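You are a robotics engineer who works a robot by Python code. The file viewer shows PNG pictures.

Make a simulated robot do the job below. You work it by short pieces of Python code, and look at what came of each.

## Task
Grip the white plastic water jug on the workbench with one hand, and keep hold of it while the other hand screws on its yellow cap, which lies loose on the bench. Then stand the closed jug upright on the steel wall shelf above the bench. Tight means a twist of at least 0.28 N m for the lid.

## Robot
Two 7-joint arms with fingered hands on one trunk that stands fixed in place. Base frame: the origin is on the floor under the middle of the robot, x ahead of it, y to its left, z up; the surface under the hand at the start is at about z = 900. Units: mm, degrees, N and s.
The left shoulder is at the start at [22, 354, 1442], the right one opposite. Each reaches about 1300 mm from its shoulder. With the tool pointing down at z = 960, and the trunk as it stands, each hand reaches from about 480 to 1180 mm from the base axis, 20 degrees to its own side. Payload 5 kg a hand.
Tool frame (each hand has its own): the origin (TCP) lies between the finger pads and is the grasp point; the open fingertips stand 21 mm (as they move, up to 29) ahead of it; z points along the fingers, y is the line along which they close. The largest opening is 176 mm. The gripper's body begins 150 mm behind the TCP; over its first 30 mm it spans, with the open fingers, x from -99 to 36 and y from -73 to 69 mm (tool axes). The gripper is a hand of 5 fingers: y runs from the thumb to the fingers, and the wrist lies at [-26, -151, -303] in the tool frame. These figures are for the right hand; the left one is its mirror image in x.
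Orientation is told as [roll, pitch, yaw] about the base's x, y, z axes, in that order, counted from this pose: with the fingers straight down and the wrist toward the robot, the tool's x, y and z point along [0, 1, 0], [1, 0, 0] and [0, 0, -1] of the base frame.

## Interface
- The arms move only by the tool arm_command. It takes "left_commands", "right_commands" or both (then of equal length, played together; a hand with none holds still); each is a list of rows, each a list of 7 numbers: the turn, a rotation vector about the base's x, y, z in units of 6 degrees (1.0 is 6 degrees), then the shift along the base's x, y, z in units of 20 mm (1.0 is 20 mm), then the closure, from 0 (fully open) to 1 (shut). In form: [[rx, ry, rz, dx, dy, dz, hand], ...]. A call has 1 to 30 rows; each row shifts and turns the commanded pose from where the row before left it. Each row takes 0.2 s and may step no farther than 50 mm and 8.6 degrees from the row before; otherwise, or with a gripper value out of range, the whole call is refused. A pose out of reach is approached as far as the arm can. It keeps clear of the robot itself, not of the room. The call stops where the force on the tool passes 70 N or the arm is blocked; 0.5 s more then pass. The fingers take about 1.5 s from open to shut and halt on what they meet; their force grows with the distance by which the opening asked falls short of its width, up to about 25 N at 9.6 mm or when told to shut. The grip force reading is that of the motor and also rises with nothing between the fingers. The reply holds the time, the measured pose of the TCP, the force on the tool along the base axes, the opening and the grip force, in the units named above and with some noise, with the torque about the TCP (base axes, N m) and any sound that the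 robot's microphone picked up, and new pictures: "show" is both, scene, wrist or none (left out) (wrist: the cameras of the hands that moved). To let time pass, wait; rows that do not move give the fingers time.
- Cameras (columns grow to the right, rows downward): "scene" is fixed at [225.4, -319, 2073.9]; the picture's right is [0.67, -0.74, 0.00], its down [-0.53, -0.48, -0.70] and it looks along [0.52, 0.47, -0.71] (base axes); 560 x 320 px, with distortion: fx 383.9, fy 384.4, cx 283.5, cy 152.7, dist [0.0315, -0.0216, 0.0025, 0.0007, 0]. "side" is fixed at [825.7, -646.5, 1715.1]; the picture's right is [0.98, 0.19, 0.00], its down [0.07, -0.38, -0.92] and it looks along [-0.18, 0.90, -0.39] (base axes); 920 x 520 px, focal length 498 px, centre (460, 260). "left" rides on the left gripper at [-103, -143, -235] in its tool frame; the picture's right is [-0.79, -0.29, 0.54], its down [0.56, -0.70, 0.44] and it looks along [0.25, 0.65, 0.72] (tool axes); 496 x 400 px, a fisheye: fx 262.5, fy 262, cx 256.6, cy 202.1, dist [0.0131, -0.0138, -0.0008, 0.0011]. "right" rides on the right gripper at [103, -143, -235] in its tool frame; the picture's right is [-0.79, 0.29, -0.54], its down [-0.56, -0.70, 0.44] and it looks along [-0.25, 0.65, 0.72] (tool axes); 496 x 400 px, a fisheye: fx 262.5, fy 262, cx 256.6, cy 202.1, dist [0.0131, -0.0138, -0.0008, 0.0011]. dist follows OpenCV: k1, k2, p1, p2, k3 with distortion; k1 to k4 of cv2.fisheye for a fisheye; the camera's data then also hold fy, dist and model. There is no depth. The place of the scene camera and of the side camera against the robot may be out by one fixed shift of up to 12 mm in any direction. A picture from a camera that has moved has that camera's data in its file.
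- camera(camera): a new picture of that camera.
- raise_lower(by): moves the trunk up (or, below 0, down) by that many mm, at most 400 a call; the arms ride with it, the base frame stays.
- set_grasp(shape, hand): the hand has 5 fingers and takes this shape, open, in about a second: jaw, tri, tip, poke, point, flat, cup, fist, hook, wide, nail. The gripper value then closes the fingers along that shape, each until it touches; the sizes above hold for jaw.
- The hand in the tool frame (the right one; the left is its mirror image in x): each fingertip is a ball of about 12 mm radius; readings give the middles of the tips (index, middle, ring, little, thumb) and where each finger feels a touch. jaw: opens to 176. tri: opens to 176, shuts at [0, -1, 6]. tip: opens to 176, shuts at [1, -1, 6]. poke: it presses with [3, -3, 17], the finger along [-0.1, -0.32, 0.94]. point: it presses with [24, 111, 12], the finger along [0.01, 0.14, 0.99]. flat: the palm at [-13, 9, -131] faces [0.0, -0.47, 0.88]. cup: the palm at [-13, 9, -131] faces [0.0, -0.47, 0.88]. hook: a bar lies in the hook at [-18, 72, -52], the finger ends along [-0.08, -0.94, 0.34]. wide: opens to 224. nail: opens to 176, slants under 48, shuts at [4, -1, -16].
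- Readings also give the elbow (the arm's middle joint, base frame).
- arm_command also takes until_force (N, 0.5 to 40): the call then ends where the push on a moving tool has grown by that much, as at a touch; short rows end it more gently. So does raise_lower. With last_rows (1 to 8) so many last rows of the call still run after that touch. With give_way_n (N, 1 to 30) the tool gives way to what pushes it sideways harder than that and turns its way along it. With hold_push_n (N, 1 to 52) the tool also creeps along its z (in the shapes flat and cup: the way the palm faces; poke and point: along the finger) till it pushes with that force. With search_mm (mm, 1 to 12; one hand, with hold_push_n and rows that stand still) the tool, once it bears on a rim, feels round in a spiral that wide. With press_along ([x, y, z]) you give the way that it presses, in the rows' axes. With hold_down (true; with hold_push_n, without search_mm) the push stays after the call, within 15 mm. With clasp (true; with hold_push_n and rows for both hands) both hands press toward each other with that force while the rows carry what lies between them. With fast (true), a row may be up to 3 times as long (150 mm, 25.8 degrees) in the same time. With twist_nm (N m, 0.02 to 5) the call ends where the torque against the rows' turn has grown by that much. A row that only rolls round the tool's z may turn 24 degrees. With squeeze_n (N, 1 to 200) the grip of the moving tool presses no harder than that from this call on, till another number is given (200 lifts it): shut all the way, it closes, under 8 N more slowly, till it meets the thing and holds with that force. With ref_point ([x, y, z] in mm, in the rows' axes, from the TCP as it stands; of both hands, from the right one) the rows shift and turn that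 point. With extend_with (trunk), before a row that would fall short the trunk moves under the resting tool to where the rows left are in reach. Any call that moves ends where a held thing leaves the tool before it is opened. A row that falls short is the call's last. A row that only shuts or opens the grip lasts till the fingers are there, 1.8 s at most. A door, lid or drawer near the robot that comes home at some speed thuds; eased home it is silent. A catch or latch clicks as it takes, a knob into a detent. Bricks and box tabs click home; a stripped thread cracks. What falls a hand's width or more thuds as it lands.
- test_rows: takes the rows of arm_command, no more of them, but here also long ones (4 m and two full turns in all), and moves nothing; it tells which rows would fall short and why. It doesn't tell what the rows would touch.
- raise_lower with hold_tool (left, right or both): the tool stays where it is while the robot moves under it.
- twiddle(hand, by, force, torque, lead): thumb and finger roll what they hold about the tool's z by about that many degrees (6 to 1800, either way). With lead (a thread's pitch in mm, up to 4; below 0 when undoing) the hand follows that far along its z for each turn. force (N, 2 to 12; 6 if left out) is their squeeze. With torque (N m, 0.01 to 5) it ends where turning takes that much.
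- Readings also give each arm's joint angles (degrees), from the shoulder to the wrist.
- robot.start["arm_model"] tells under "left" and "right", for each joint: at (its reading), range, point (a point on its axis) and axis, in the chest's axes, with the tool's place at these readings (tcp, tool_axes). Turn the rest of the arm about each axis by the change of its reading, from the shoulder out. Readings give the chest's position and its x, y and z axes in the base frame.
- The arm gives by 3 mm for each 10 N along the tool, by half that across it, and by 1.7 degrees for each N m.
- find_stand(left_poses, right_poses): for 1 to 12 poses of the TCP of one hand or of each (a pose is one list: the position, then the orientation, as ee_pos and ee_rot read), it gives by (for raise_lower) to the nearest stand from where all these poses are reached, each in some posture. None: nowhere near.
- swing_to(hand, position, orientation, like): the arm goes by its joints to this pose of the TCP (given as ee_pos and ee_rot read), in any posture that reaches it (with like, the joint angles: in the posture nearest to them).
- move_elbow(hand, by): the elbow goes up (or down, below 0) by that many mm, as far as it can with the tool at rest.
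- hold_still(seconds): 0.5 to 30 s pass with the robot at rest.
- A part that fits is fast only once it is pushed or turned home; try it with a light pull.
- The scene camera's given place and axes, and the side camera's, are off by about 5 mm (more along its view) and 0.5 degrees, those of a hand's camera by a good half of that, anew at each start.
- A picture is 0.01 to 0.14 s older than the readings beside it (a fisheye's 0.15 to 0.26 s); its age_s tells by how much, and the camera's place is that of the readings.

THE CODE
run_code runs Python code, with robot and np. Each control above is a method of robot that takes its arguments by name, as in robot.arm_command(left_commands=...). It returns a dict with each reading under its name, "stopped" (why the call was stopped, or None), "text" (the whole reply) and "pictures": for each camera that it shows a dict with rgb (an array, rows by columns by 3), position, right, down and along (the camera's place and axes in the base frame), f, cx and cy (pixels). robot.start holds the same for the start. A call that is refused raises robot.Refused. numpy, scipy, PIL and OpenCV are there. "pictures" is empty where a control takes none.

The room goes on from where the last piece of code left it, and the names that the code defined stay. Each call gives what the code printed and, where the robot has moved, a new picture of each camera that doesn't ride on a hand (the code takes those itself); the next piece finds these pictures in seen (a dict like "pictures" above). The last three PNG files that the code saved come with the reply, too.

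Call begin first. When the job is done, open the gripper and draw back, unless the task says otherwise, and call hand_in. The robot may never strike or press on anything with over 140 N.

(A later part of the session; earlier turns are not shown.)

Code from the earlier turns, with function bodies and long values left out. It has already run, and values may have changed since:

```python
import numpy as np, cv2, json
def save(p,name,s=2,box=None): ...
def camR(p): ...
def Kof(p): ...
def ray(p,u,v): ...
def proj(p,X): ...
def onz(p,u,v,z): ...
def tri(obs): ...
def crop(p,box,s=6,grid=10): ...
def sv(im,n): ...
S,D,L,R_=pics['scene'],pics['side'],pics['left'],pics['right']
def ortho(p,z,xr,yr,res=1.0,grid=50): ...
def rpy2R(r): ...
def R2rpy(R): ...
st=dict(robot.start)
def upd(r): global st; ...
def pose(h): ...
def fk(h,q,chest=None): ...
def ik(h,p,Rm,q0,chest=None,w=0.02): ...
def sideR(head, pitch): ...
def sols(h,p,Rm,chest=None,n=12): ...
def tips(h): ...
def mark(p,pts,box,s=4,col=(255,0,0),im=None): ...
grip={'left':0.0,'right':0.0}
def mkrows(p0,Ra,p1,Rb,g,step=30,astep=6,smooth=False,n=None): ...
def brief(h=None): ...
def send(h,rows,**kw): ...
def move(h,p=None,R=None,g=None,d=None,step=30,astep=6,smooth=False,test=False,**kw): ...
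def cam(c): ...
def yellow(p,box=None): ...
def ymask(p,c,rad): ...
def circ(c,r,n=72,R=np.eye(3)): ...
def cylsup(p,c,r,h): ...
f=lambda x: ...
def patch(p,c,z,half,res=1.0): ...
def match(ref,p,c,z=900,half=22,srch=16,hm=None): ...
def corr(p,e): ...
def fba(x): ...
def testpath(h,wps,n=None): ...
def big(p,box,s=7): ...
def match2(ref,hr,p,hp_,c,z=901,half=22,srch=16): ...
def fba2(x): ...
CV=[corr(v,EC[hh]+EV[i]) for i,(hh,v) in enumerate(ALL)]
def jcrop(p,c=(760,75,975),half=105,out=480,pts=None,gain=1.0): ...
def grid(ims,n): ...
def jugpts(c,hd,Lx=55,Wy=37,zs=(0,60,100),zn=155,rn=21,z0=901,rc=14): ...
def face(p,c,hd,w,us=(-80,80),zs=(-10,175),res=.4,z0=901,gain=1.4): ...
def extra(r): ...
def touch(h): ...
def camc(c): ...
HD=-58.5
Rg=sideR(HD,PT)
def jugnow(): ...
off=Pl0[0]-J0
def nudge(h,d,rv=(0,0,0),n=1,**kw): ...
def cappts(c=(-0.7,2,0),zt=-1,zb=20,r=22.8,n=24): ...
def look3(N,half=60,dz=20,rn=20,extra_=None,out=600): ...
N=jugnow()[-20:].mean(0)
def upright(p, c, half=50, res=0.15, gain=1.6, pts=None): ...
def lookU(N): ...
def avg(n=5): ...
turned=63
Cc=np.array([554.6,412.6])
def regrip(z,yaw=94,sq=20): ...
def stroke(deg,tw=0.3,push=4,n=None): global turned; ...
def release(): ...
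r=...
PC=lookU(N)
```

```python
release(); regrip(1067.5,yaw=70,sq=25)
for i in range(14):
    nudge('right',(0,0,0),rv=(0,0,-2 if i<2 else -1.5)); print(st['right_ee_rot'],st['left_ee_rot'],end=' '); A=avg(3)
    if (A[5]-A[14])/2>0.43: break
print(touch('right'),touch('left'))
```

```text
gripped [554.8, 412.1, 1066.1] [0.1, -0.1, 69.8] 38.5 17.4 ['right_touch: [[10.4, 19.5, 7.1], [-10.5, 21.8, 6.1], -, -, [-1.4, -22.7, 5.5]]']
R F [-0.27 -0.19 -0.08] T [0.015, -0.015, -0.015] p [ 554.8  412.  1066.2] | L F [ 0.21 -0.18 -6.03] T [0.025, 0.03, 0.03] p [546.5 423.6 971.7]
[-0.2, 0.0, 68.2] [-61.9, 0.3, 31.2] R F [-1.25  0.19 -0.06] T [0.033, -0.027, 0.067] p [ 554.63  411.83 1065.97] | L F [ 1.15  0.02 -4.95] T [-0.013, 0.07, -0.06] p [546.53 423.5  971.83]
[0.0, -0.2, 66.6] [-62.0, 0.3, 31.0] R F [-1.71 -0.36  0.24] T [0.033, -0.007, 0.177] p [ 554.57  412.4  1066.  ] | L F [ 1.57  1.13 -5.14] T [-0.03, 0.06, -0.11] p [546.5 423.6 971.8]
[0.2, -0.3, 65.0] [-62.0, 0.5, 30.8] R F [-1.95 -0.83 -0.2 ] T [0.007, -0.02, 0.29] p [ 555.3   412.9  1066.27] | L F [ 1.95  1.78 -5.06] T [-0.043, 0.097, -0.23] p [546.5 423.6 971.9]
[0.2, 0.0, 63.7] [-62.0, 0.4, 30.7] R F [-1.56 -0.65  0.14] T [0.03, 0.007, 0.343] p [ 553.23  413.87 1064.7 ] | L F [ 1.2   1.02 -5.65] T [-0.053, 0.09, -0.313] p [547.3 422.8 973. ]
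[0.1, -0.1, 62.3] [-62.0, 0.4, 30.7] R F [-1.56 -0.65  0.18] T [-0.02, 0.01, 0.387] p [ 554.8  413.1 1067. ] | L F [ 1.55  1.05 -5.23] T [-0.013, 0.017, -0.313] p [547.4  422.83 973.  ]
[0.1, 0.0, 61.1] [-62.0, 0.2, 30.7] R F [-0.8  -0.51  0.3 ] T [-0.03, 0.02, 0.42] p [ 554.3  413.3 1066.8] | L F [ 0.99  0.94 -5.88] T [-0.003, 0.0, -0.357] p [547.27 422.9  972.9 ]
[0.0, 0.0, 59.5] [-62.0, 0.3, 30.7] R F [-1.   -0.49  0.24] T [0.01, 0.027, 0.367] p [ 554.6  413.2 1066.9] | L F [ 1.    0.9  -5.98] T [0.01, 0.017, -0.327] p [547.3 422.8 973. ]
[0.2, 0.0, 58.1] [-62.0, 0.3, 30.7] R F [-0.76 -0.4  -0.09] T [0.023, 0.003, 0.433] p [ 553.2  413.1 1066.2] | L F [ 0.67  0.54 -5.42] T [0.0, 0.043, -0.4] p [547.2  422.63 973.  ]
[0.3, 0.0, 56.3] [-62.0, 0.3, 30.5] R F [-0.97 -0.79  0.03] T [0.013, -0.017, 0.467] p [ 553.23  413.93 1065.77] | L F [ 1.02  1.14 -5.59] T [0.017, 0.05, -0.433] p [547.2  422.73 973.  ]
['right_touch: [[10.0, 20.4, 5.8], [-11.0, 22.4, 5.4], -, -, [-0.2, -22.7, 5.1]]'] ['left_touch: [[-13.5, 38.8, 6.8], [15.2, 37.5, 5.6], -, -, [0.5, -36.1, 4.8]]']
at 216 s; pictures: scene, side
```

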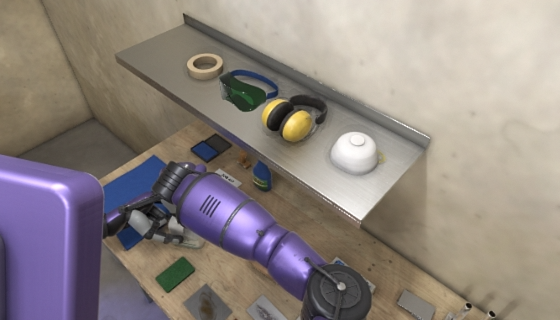

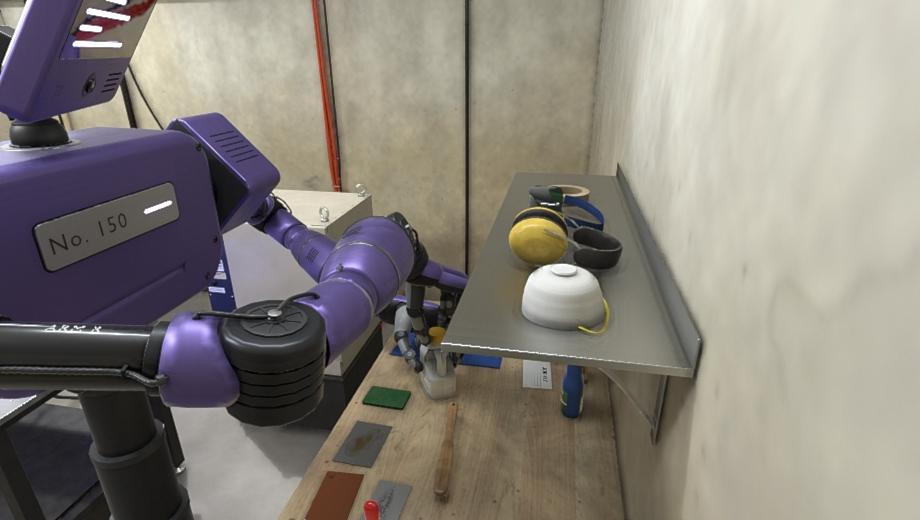

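```python
grip['right']=0.55; nudge('right',(0,0,0),n=3); print(touch('right'),st['right_grip_width'])
move('right',d=(0,0,70),step=12)
move('right',(520,200,1210),(0,0,65))
move('right',(500,-230,1220),(0,0,45))
upd(robot.hold_still(seconds=0.5)); brief(); print(touch('left'))
PC=lookU(N)
c=pose('left')[0]+[0,0,30]
sv(np.hstack([jcrop(PC['left'],c=c,half=120,out=600,pts=jugnow(),gain=1.5),jcrop(PC['side'],c=c,half=140,out=600),jcrop(camc('scene'),c=c,half=140,out=600,pts=jugnow())]),'b.png')
SC=camc('scene')
sv(np.vstack([ortho(SC,1380,(650,1030),(400,950),0.6),ortho(CV[14],1380,(650,1030),(400,950),0.6)]),'c.png')
print('fr',tri([(CV[15],360.3,220),(CV[16],442,343)]),'br',tri([(CV[16],693,368),(CV[14],408,81)]),'fl',tri([(CV[15],115,55),(CV[14],164,347),(CV[16],515,172),(CV[8],154,9)]))
```

```text
[] 79.2
right [555.6, 413.7, 1138.1] [-0.1, 0.0, 55.7] F [0.6, -1.1, -0.7] T [-0.01, 0.08, 0.01] w 79.4 gf 0.2 q [86.4, -15.4, -86.4, 82.3, 58.8, -67.2, 46.0] el [493.5, -184.4, 1417.5]
right [517.7, 198.8, 1207.7] [0.0, -0.6, 64.6] F [1.6, 0.5, -0.3] T [0.02, 0.11, 0.04] w 79.5 gf 0.1 q [91.2, 10.2, -82.7, 112.6, 68.7, -67.4, 41.5] el [519.3, -408.0, 1461.6]
right [502.0, -229.9, 1219.8] [0.4, -0.3, 45.5] F [1.1, 0.0, -0.2] T [0.01, 0.03, -0.04] w 79.5 gf 0.0 q [90.1, 65.4, -74.8, 142.2, 80.8, -67.4, 34.9] el [261.2, -794.2, 1448.0]
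left [547.5, 423.2, 972.6] [-61.9, 0.2, 31.3] F [-0.2, 0.8, -7.3] T [-0.01, 0.05, -0.04] w 68.4 gf 25.0 q [-44.9, 57.5, 8.6, 129.8, -6.3, -13.5, 127.1] el [-140.9, 777.0, 1228.0]
right [501.8, -229.8, 1220.0] [0.1, 0.3, 45.4] F [0.9, 0.5, -1.1] T [-0.03, 0.03, -0.02] w 79.5 gf 0.1 q [90.5, 65.0, -74.9, 142.2, 80.9, -68.2, 35.0] el [266.2, -791.3, 1448.2]
['left_touch: [[-14.8, 38.0, 6.7], [15.6, 37.1, 6.0], -, -, [-0.4, -37.0, 5.0]]']
[array([-0.34, -0.94,  0.  ]), array([ 0.97,  0.25, -0.  ])]
fr (array([ 697.7, -119.6, 1378.1]), [0.9, 0.9]) br (array([ 994.8, -116. , 1376.7]), [1.2, 1.2]) fl (array([ 697.6,  874. , 1378.6]), [0.9, 4.4, 3.5, 3.3])
at 225 s; pictures: scene, side, a.png, b.png, c.png
```

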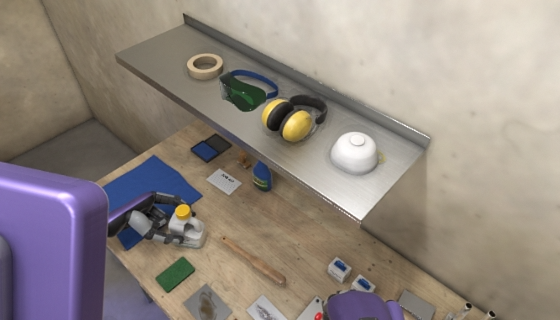

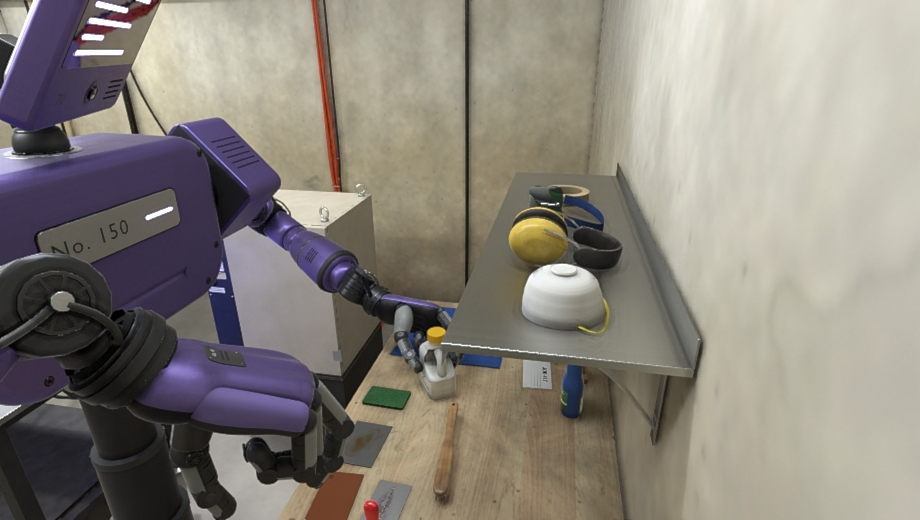

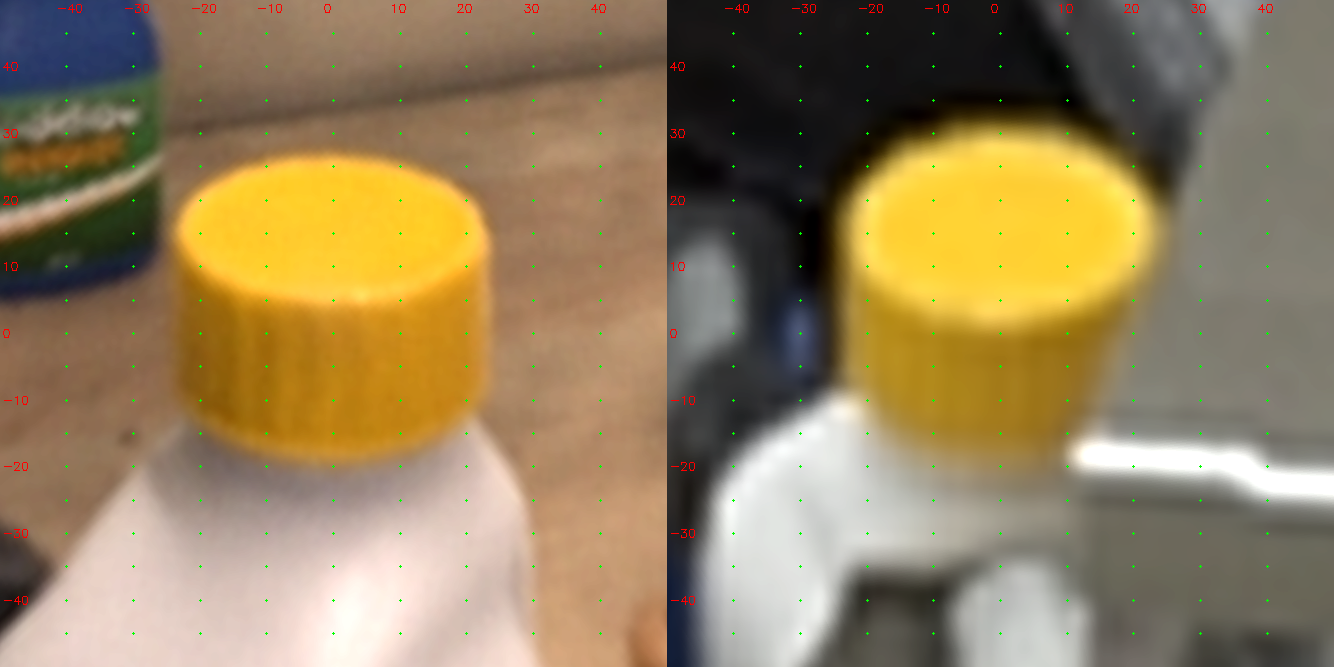

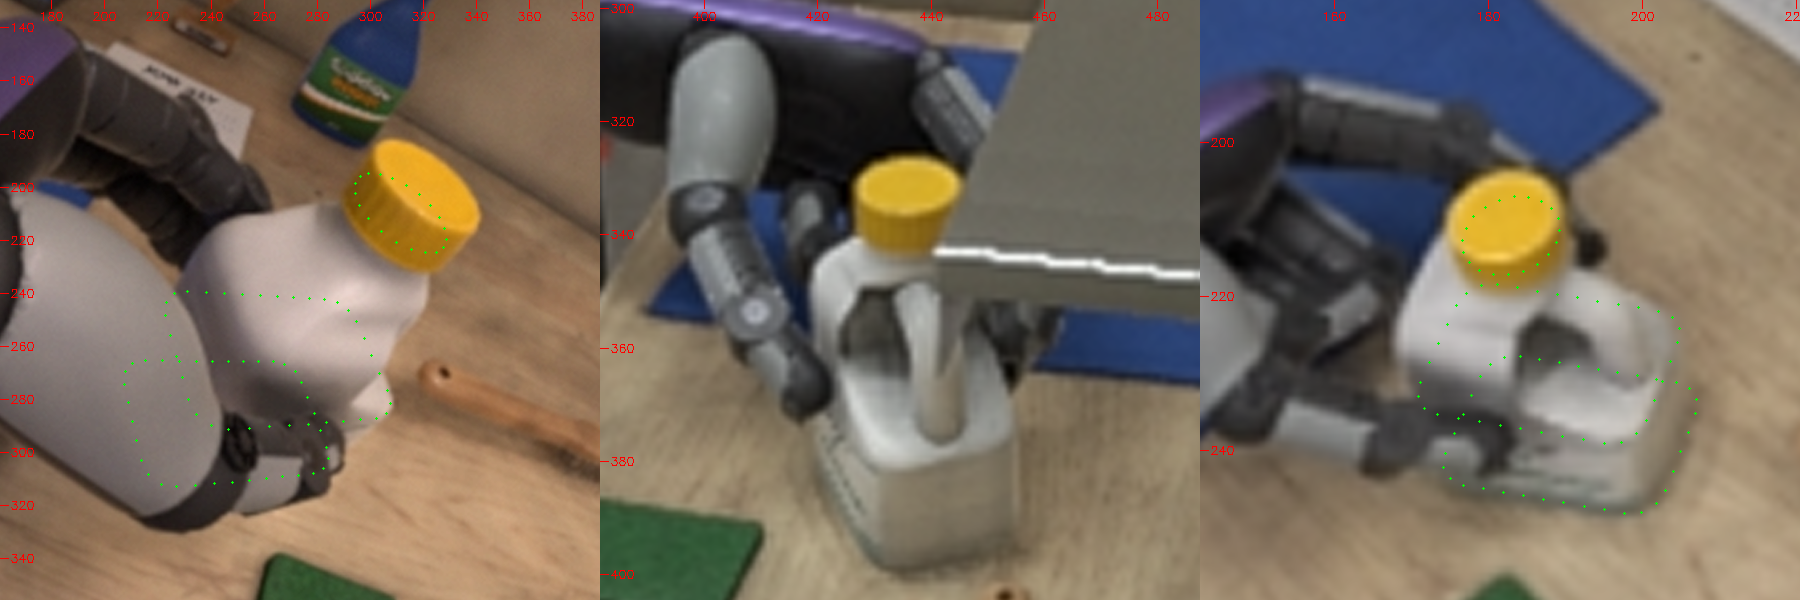

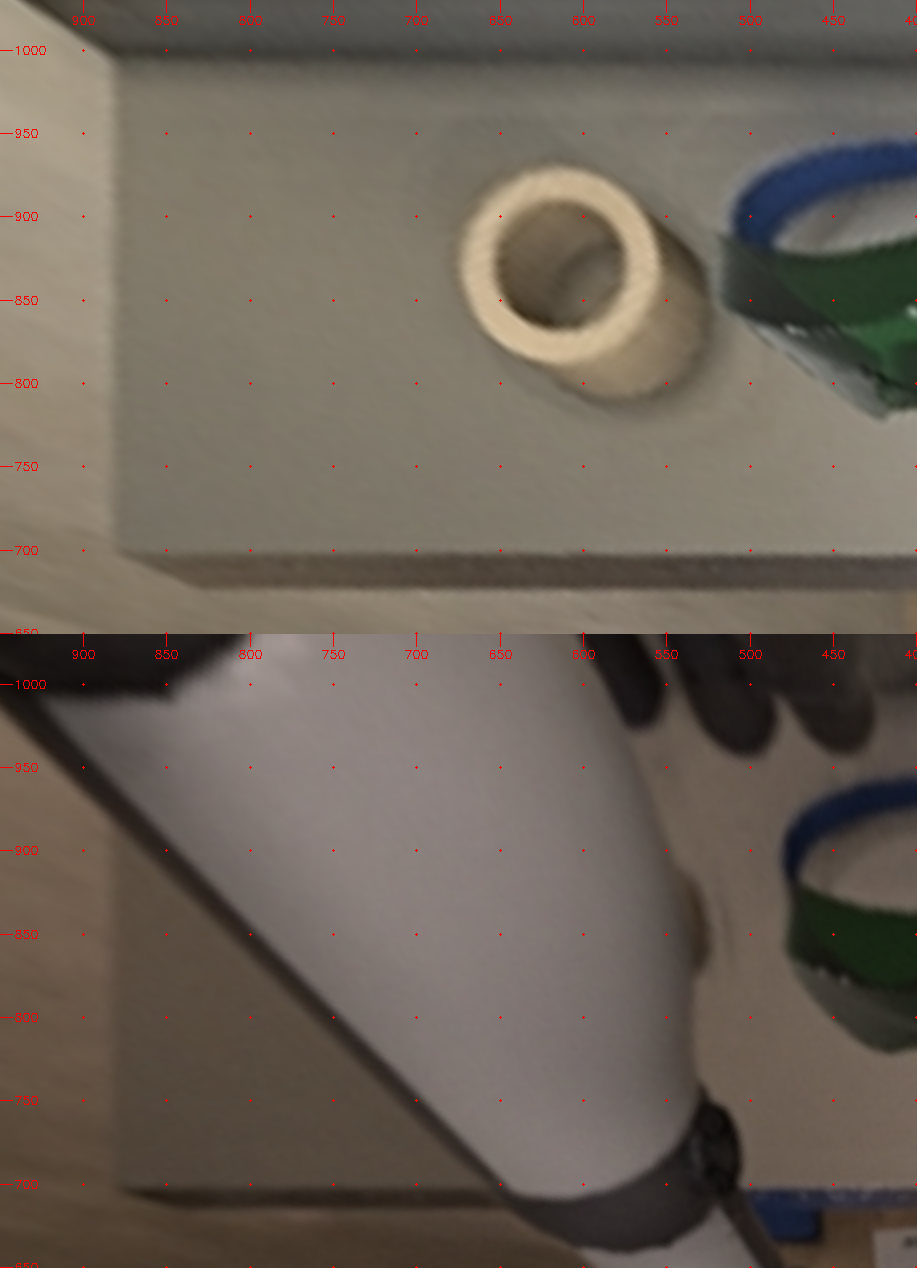

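```python
J2=np.array([825,760,1379.]); Pp=J2+off
print(Pp)
testpath('left',[((548,440,1060),Rg),((555,620,1230),Rg),((560,771,1500),Rg),(Pp+[0,0,50],Rg),(Pp,Rg),(Pp-Rg[:,2]*130,Rg)])
move('left',(548,430,1040),R=Rg,step=10,smooth=True); print(touch('left'))
move('left',(555,620,1230),R=Rg,step=20,smooth=True); print(touch('left'))
```

```text
[ 818.4  770.8 1448.5]
every row is in reach
left fingertips at the last pose, as now bent (base frame): [[806.0, 883.0, 1518.0], [798.0, 896.0, 1492.0], [688.0, 969.0, 1523.0], [679.0, 983.0, 1508.0], [721.0, 841.0, 1506.0]]
left [548.1, 430.2, 1039.7] [-62.1, 0.2, 31.3] F [-0.3, -0.7, -7.5] T [0.16, 0.06, -0.01] w 68.4 gf 24.8 q [-53.1, 62.2, 20.0, 135.4, -1.0, -16.1, 128.8] el [-136.6, 801.1, 1279.6]
['left_touch: [[-15.0, 38.2, 7.1], [14.6, 37.1, 5.9], -, -, [0.7, -36.2, 4.9]]']
left [554.7, 619.4, 1228.7] [-62.0, -0.2, 31.4] F [0.3, -0.5, -9.2] T [0.09, 0.05, 0.02] w 68.3 gf 24.8 q [-47.3, 50.1, 58.0, 127.0, 93.8, -41.5, 47.9] el [-183.7, 756.3, 1230.2]
['left_touch: [[-15.0, 38.0, 7.4], [14.5, 36.9, 6.4], -, -, [0.0, -36.4, 5.0]]']
at 233 s; pictures: scene, side
```

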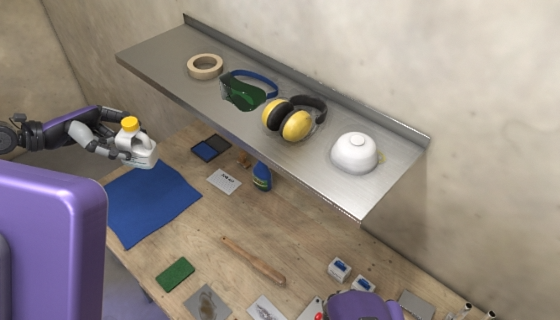

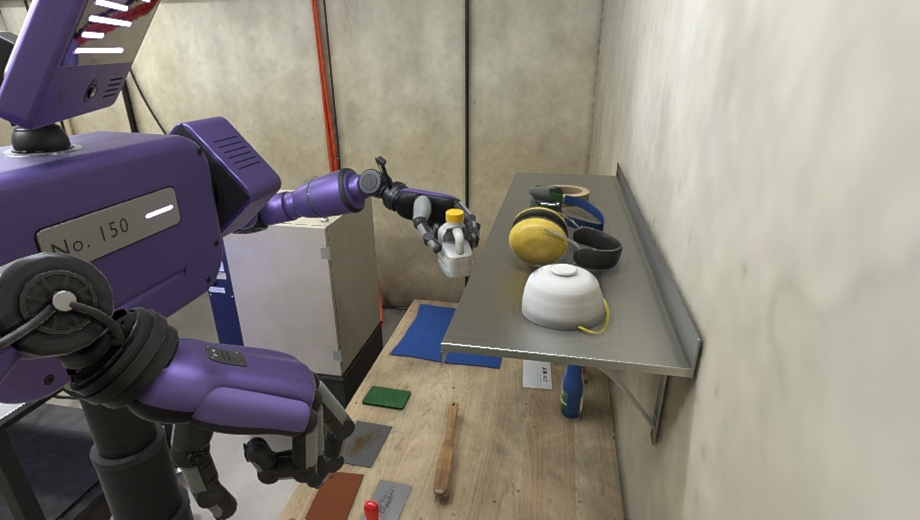

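```python
move('left',(560,771,1505),R=Rg,step=20,smooth=True); print(touch('left'))
upd(robot.hold_still(seconds=0.5)); pl=camc('left')
tgt=jugpts(J2,HD,52,34.5,zs=(0,),zn=0,rn=3,z0=1379)
edge=np.array([[698,y,1379] for y in range(500,883,20)]+[[x,882,1379] for x in range(698,996,20)])
sv(mark(pl,np.vstack([tgt,edge]),(0,0,496,400),2),'a.png')
```

```text
left [559.8, 771.1, 1505.8] [-62.0, -0.1, 31.5] F [-0.5, 0.6, -7.9] T [0.11, 0.09, 0.01] w 68.6 gf 24.9 q [-38.6, 68.2, 82.1, 103.8, 108.3, -68.9, 49.8] el [-70.4, 831.4, 1321.1]
['left_touch: [[-14.2, 38.1, 6.7], [14.0, 38.0, 7.3], -, -, [0.1, -35.8, 5.5]]']
at 239 s; pictures: scene, side, a.png
```

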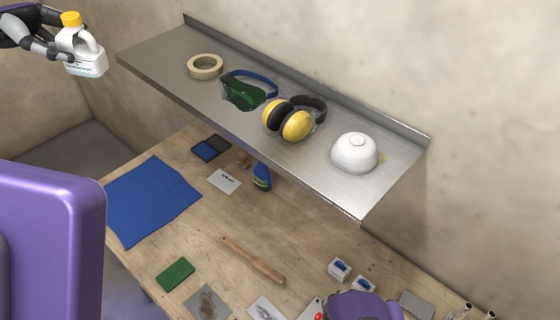

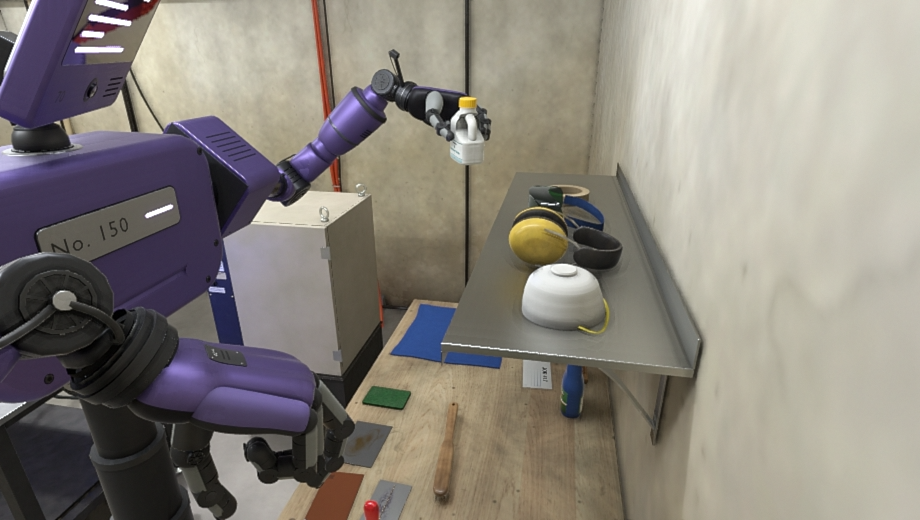

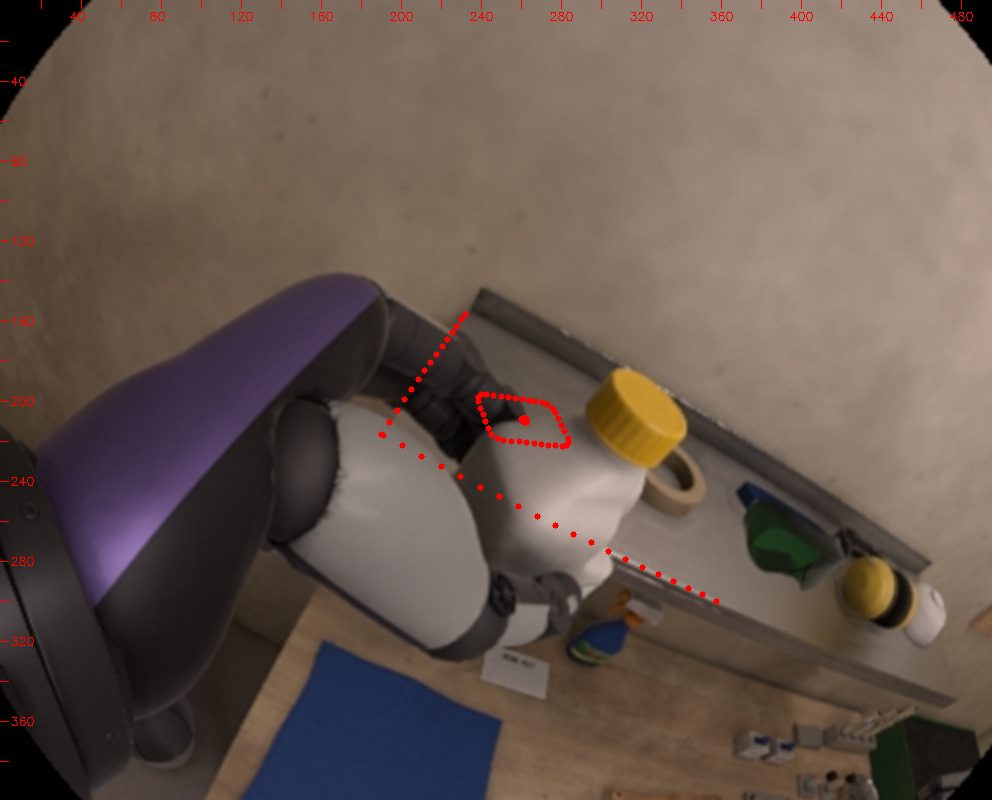

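```python
move('left',(Pp[0],Pp[1],1500),R=Rg,step=18,smooth=True)
move('left',(Pp[0],Pp[1],1464),R=Rg,step=6,smooth=True); upd(robot.hold_still(seconds=1)); print(st['left_mean force'])
nudge('left',(0,0,-25),n=25,until_force=6)
for i in range(6):
    upd(robot.hold_still(seconds=1)); print(st['left_mean force'],st['left_ee_pos'],st['left_torque'])
    if st['left_mean force'][2]>-1.5: break
    nudge('left',(0,0,-0.8))
pl=camc('left'); c=pose('left')[0]+[0,0,10]
sv(np.hstack([jcrop(pl,c=c,half=160,out=600,pts=jugnow(),gain=1.3),jcrop(camc('side'),c=c,half=200,out=600),jcrop(camc('scene'),c=c,half=200,out=600,pts=jugnow())]),'b.png')
```

```text
left [820.6, 770.7, 1499.2] [-61.9, 0.0, 31.9] F [0.4, -0.7, -8.7] T [0.12, 0.06, 0.02] w 69.3 gf 25.2 q [-46.1, 94.8, 64.7, 80.3, 121.1, -45.5, 40.5] el [87.7, 849.4, 1481.0]
left [817.0, 771.8, 1464.2] [-62.4, 0.0, 31.4] F [-0.2, -0.5, -9.0] T [0.03, 0.04, -0.01] w 69.3 gf 24.8 q [-47.8, 93.4, 63.2, 81.5, 123.6, -42.8, 37.2] el [80.6, 853.1, 1471.8]
[0.2, 0.05, -8.43]
  > stopped in row 15 (left hand): the force on the tool changed by as much as was asked; the commanded pose now lies on the row's line, as far along as the tool got
STOPPED stopped in row 15 (left hand): the force on the tool changed by as much as was asked; the commanded pose now lies on the row's line, as far along as the tool got
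[-0.23, 0.32, -4.7] [815.4, 772.0, 1454.7] [0.01, -0.06, 0.02]
[0.03, 0.25, -4.45] [815.9, 771.2, 1455.4] [-0.1, -0.16, 0.03]
[-1.12, 1.16, -0.91] [815.3, 771.6, 1454.6] [-0.07, -0.14, -0.01]
at 255 s; pictures: scene, side, b.png
```

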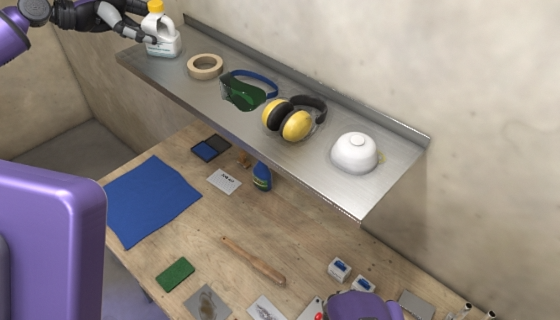

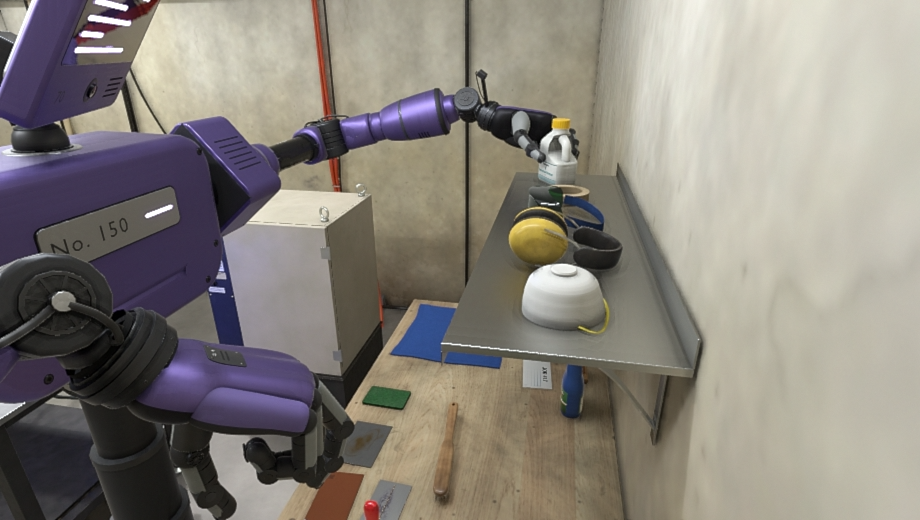

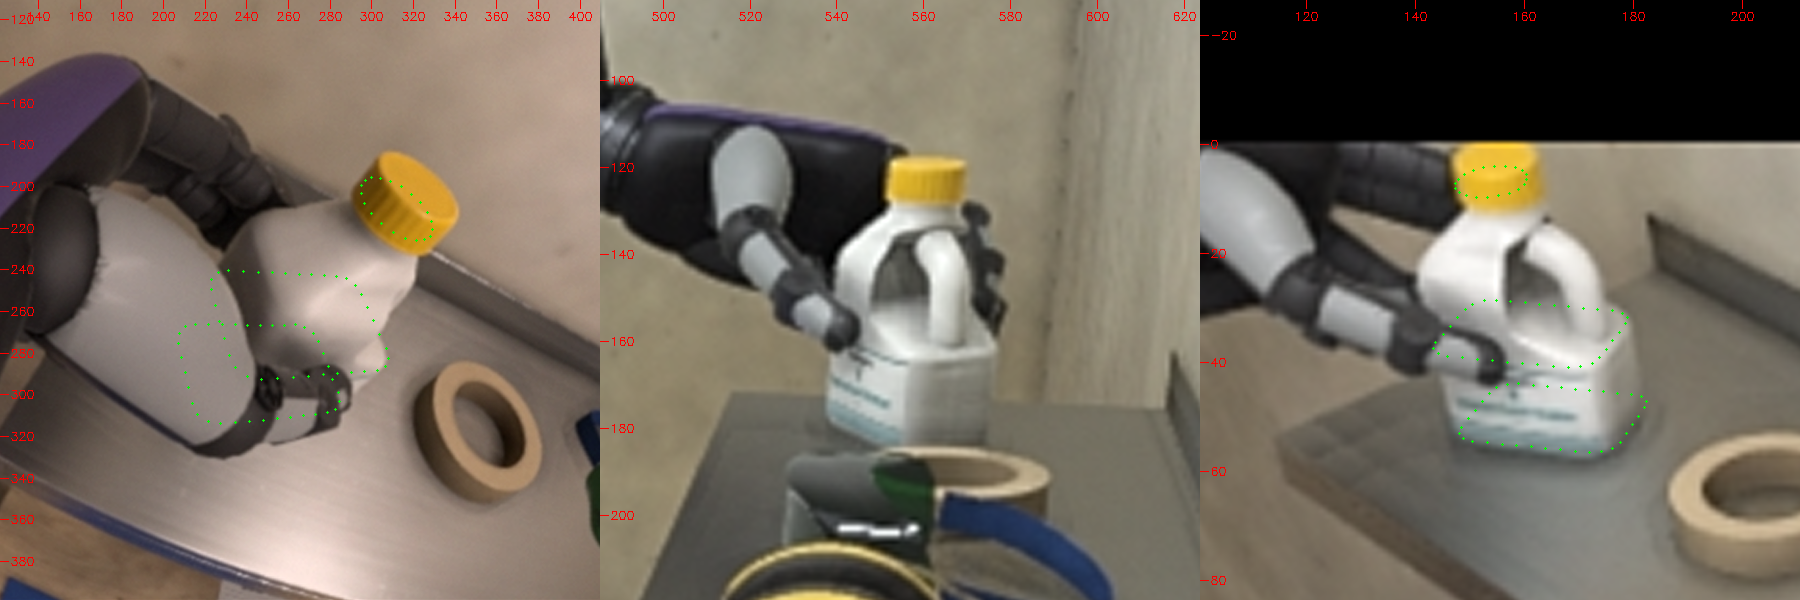

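```python
send('left',[[0]*6+[g] for g in (0.68,0.65,0.63,0.61,0.59,0.56,0.52,0.46,0.4,0.33,0.28,0.28)]); grip['left']=0.28
brief('left'); print(touch('left'))
p0,Ra=pose('left')
r=move('left',p0-Rg[:,2]*130+[0,0,10],step=10,until_force=5); print(touch('left'))
if not r['stopped']:
    move('left',(570,860,1540),step=25,smooth=True)
    grip['left']=0; grip['right']=0
    upd(robot.arm_command(left_commands=[[0]*7],right_commands=[[0]*7]))
upd(robot.hold_still(seconds=3)); brief()
c=(822,760,1460)
sv(np.hstack([jcrop(camc('left'),c=c,half=170,out=600,gain=1.3),jcrop(camc('side'),c=c,half=200,out=600),jcrop(camc('scene'),c=c,half=200,out=600)]),'b.png')
sv(np.vstack([np.hstack([np.asarray(S['rgb']),np.asarray(cam('scene')['rgb'])])]).repeat(3,0).repeat(3,1)[::2,::2].copy(),'c.png')
```

```text
left [815.8, 772.0, 1454.2] [-62.4, 0.0, 31.5] F [-0.2, -1.0, 0.8] T [0.04, 0.09, -0.01] w 126.4 gf 0.0 q [-48.1, 93.0, 62.4, 81.8, 124.4, -41.8, 36.3] el [77.0, 849.9, 1467.2]
[]
left [757.4, 870.5, 1523.1] [-62.3, -0.1, 31.4] F [-0.6, -1.1, 0.5] T [0.0, 0.02, 0.01] w 126.4 gf 0.1 q [-40.7, 92.5, 64.9, 69.6, 126.1, -57.1, 29.8] el [70.9, 849.8, 1473.6]
[]
left [568.7, 858.1, 1539.8] [-62.4, -0.1, 31.5] F [0.3, 0.2, 0.1] T [-0.01, -0.02, -0.05] w 126.4 gf 0.0 q [-29.0, 74.0, 77.4, 88.1, 109.2, -76.2, 42.1] el [-21.6, 843.5, 1347.6]
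left [568.7, 858.1, 1539.5] [-62.2, -0.1, 31.4] F [0.1, 0.5, -0.6] T [0.01, -0.03, 0.0] w 166.4 gf 0.0 q [-29.0, 74.0, 77.4, 88.0, 109.3, -76.3, 42.0] el [-21.5, 846.4, 1348.9]
right [502.1, -230.1, 1218.6] [0.0, 0.4, 45.4] F [0.2, 1.0, 0.2] T [-0.01, -0.01, -0.01] w 171.4 gf 0.1 q [90.1, 65.0, -75.1, 142.2, 80.4, -68.0, 35.1] el [267.9, -789.9, 1451.0]
at 279 s; pictures: scene, side, b.png, c.png
```

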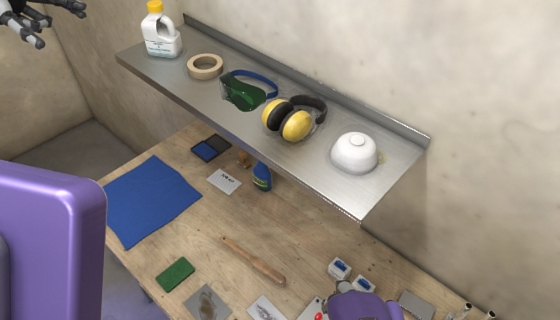

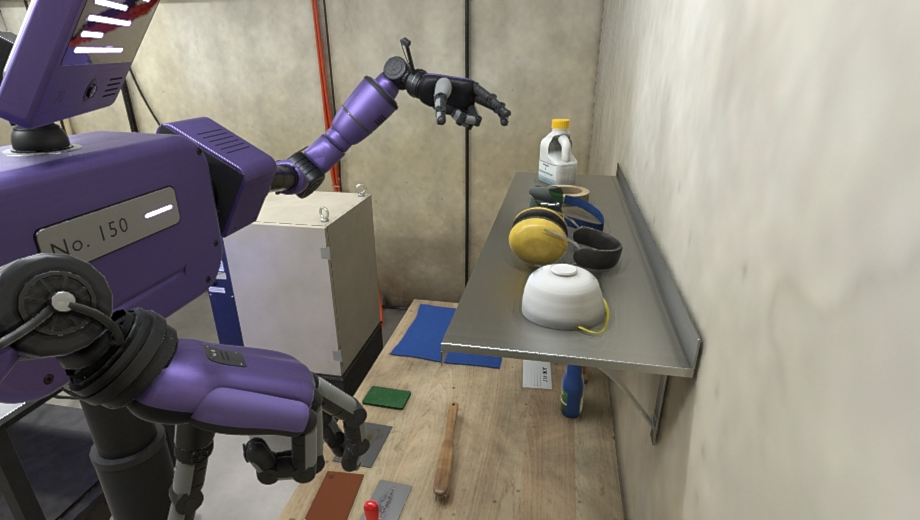

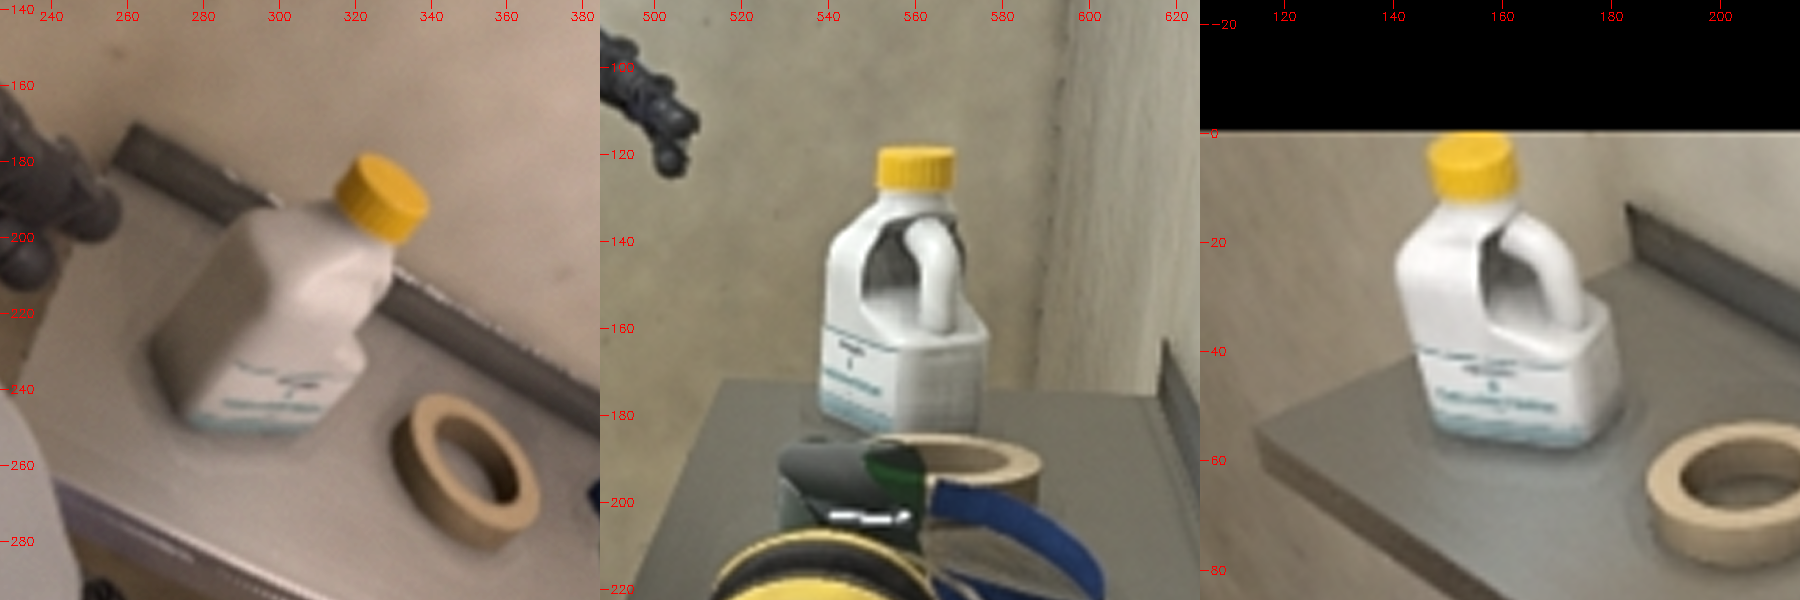

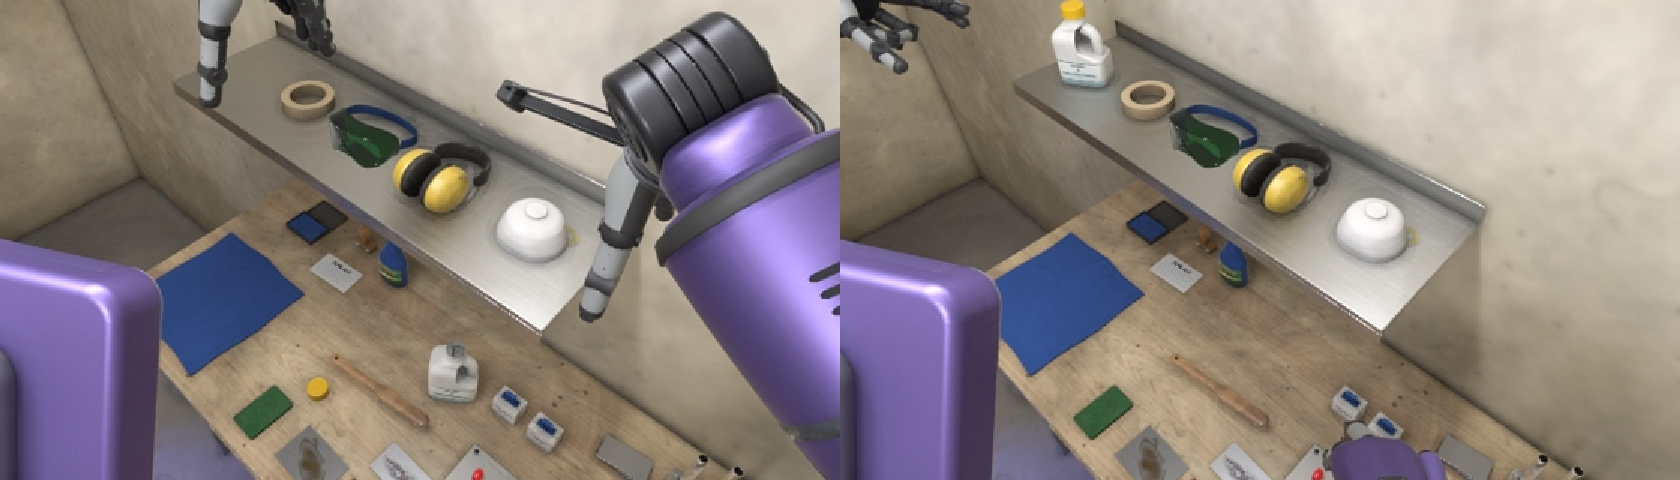

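Request:
hand_in()

```text
Handed in.
```

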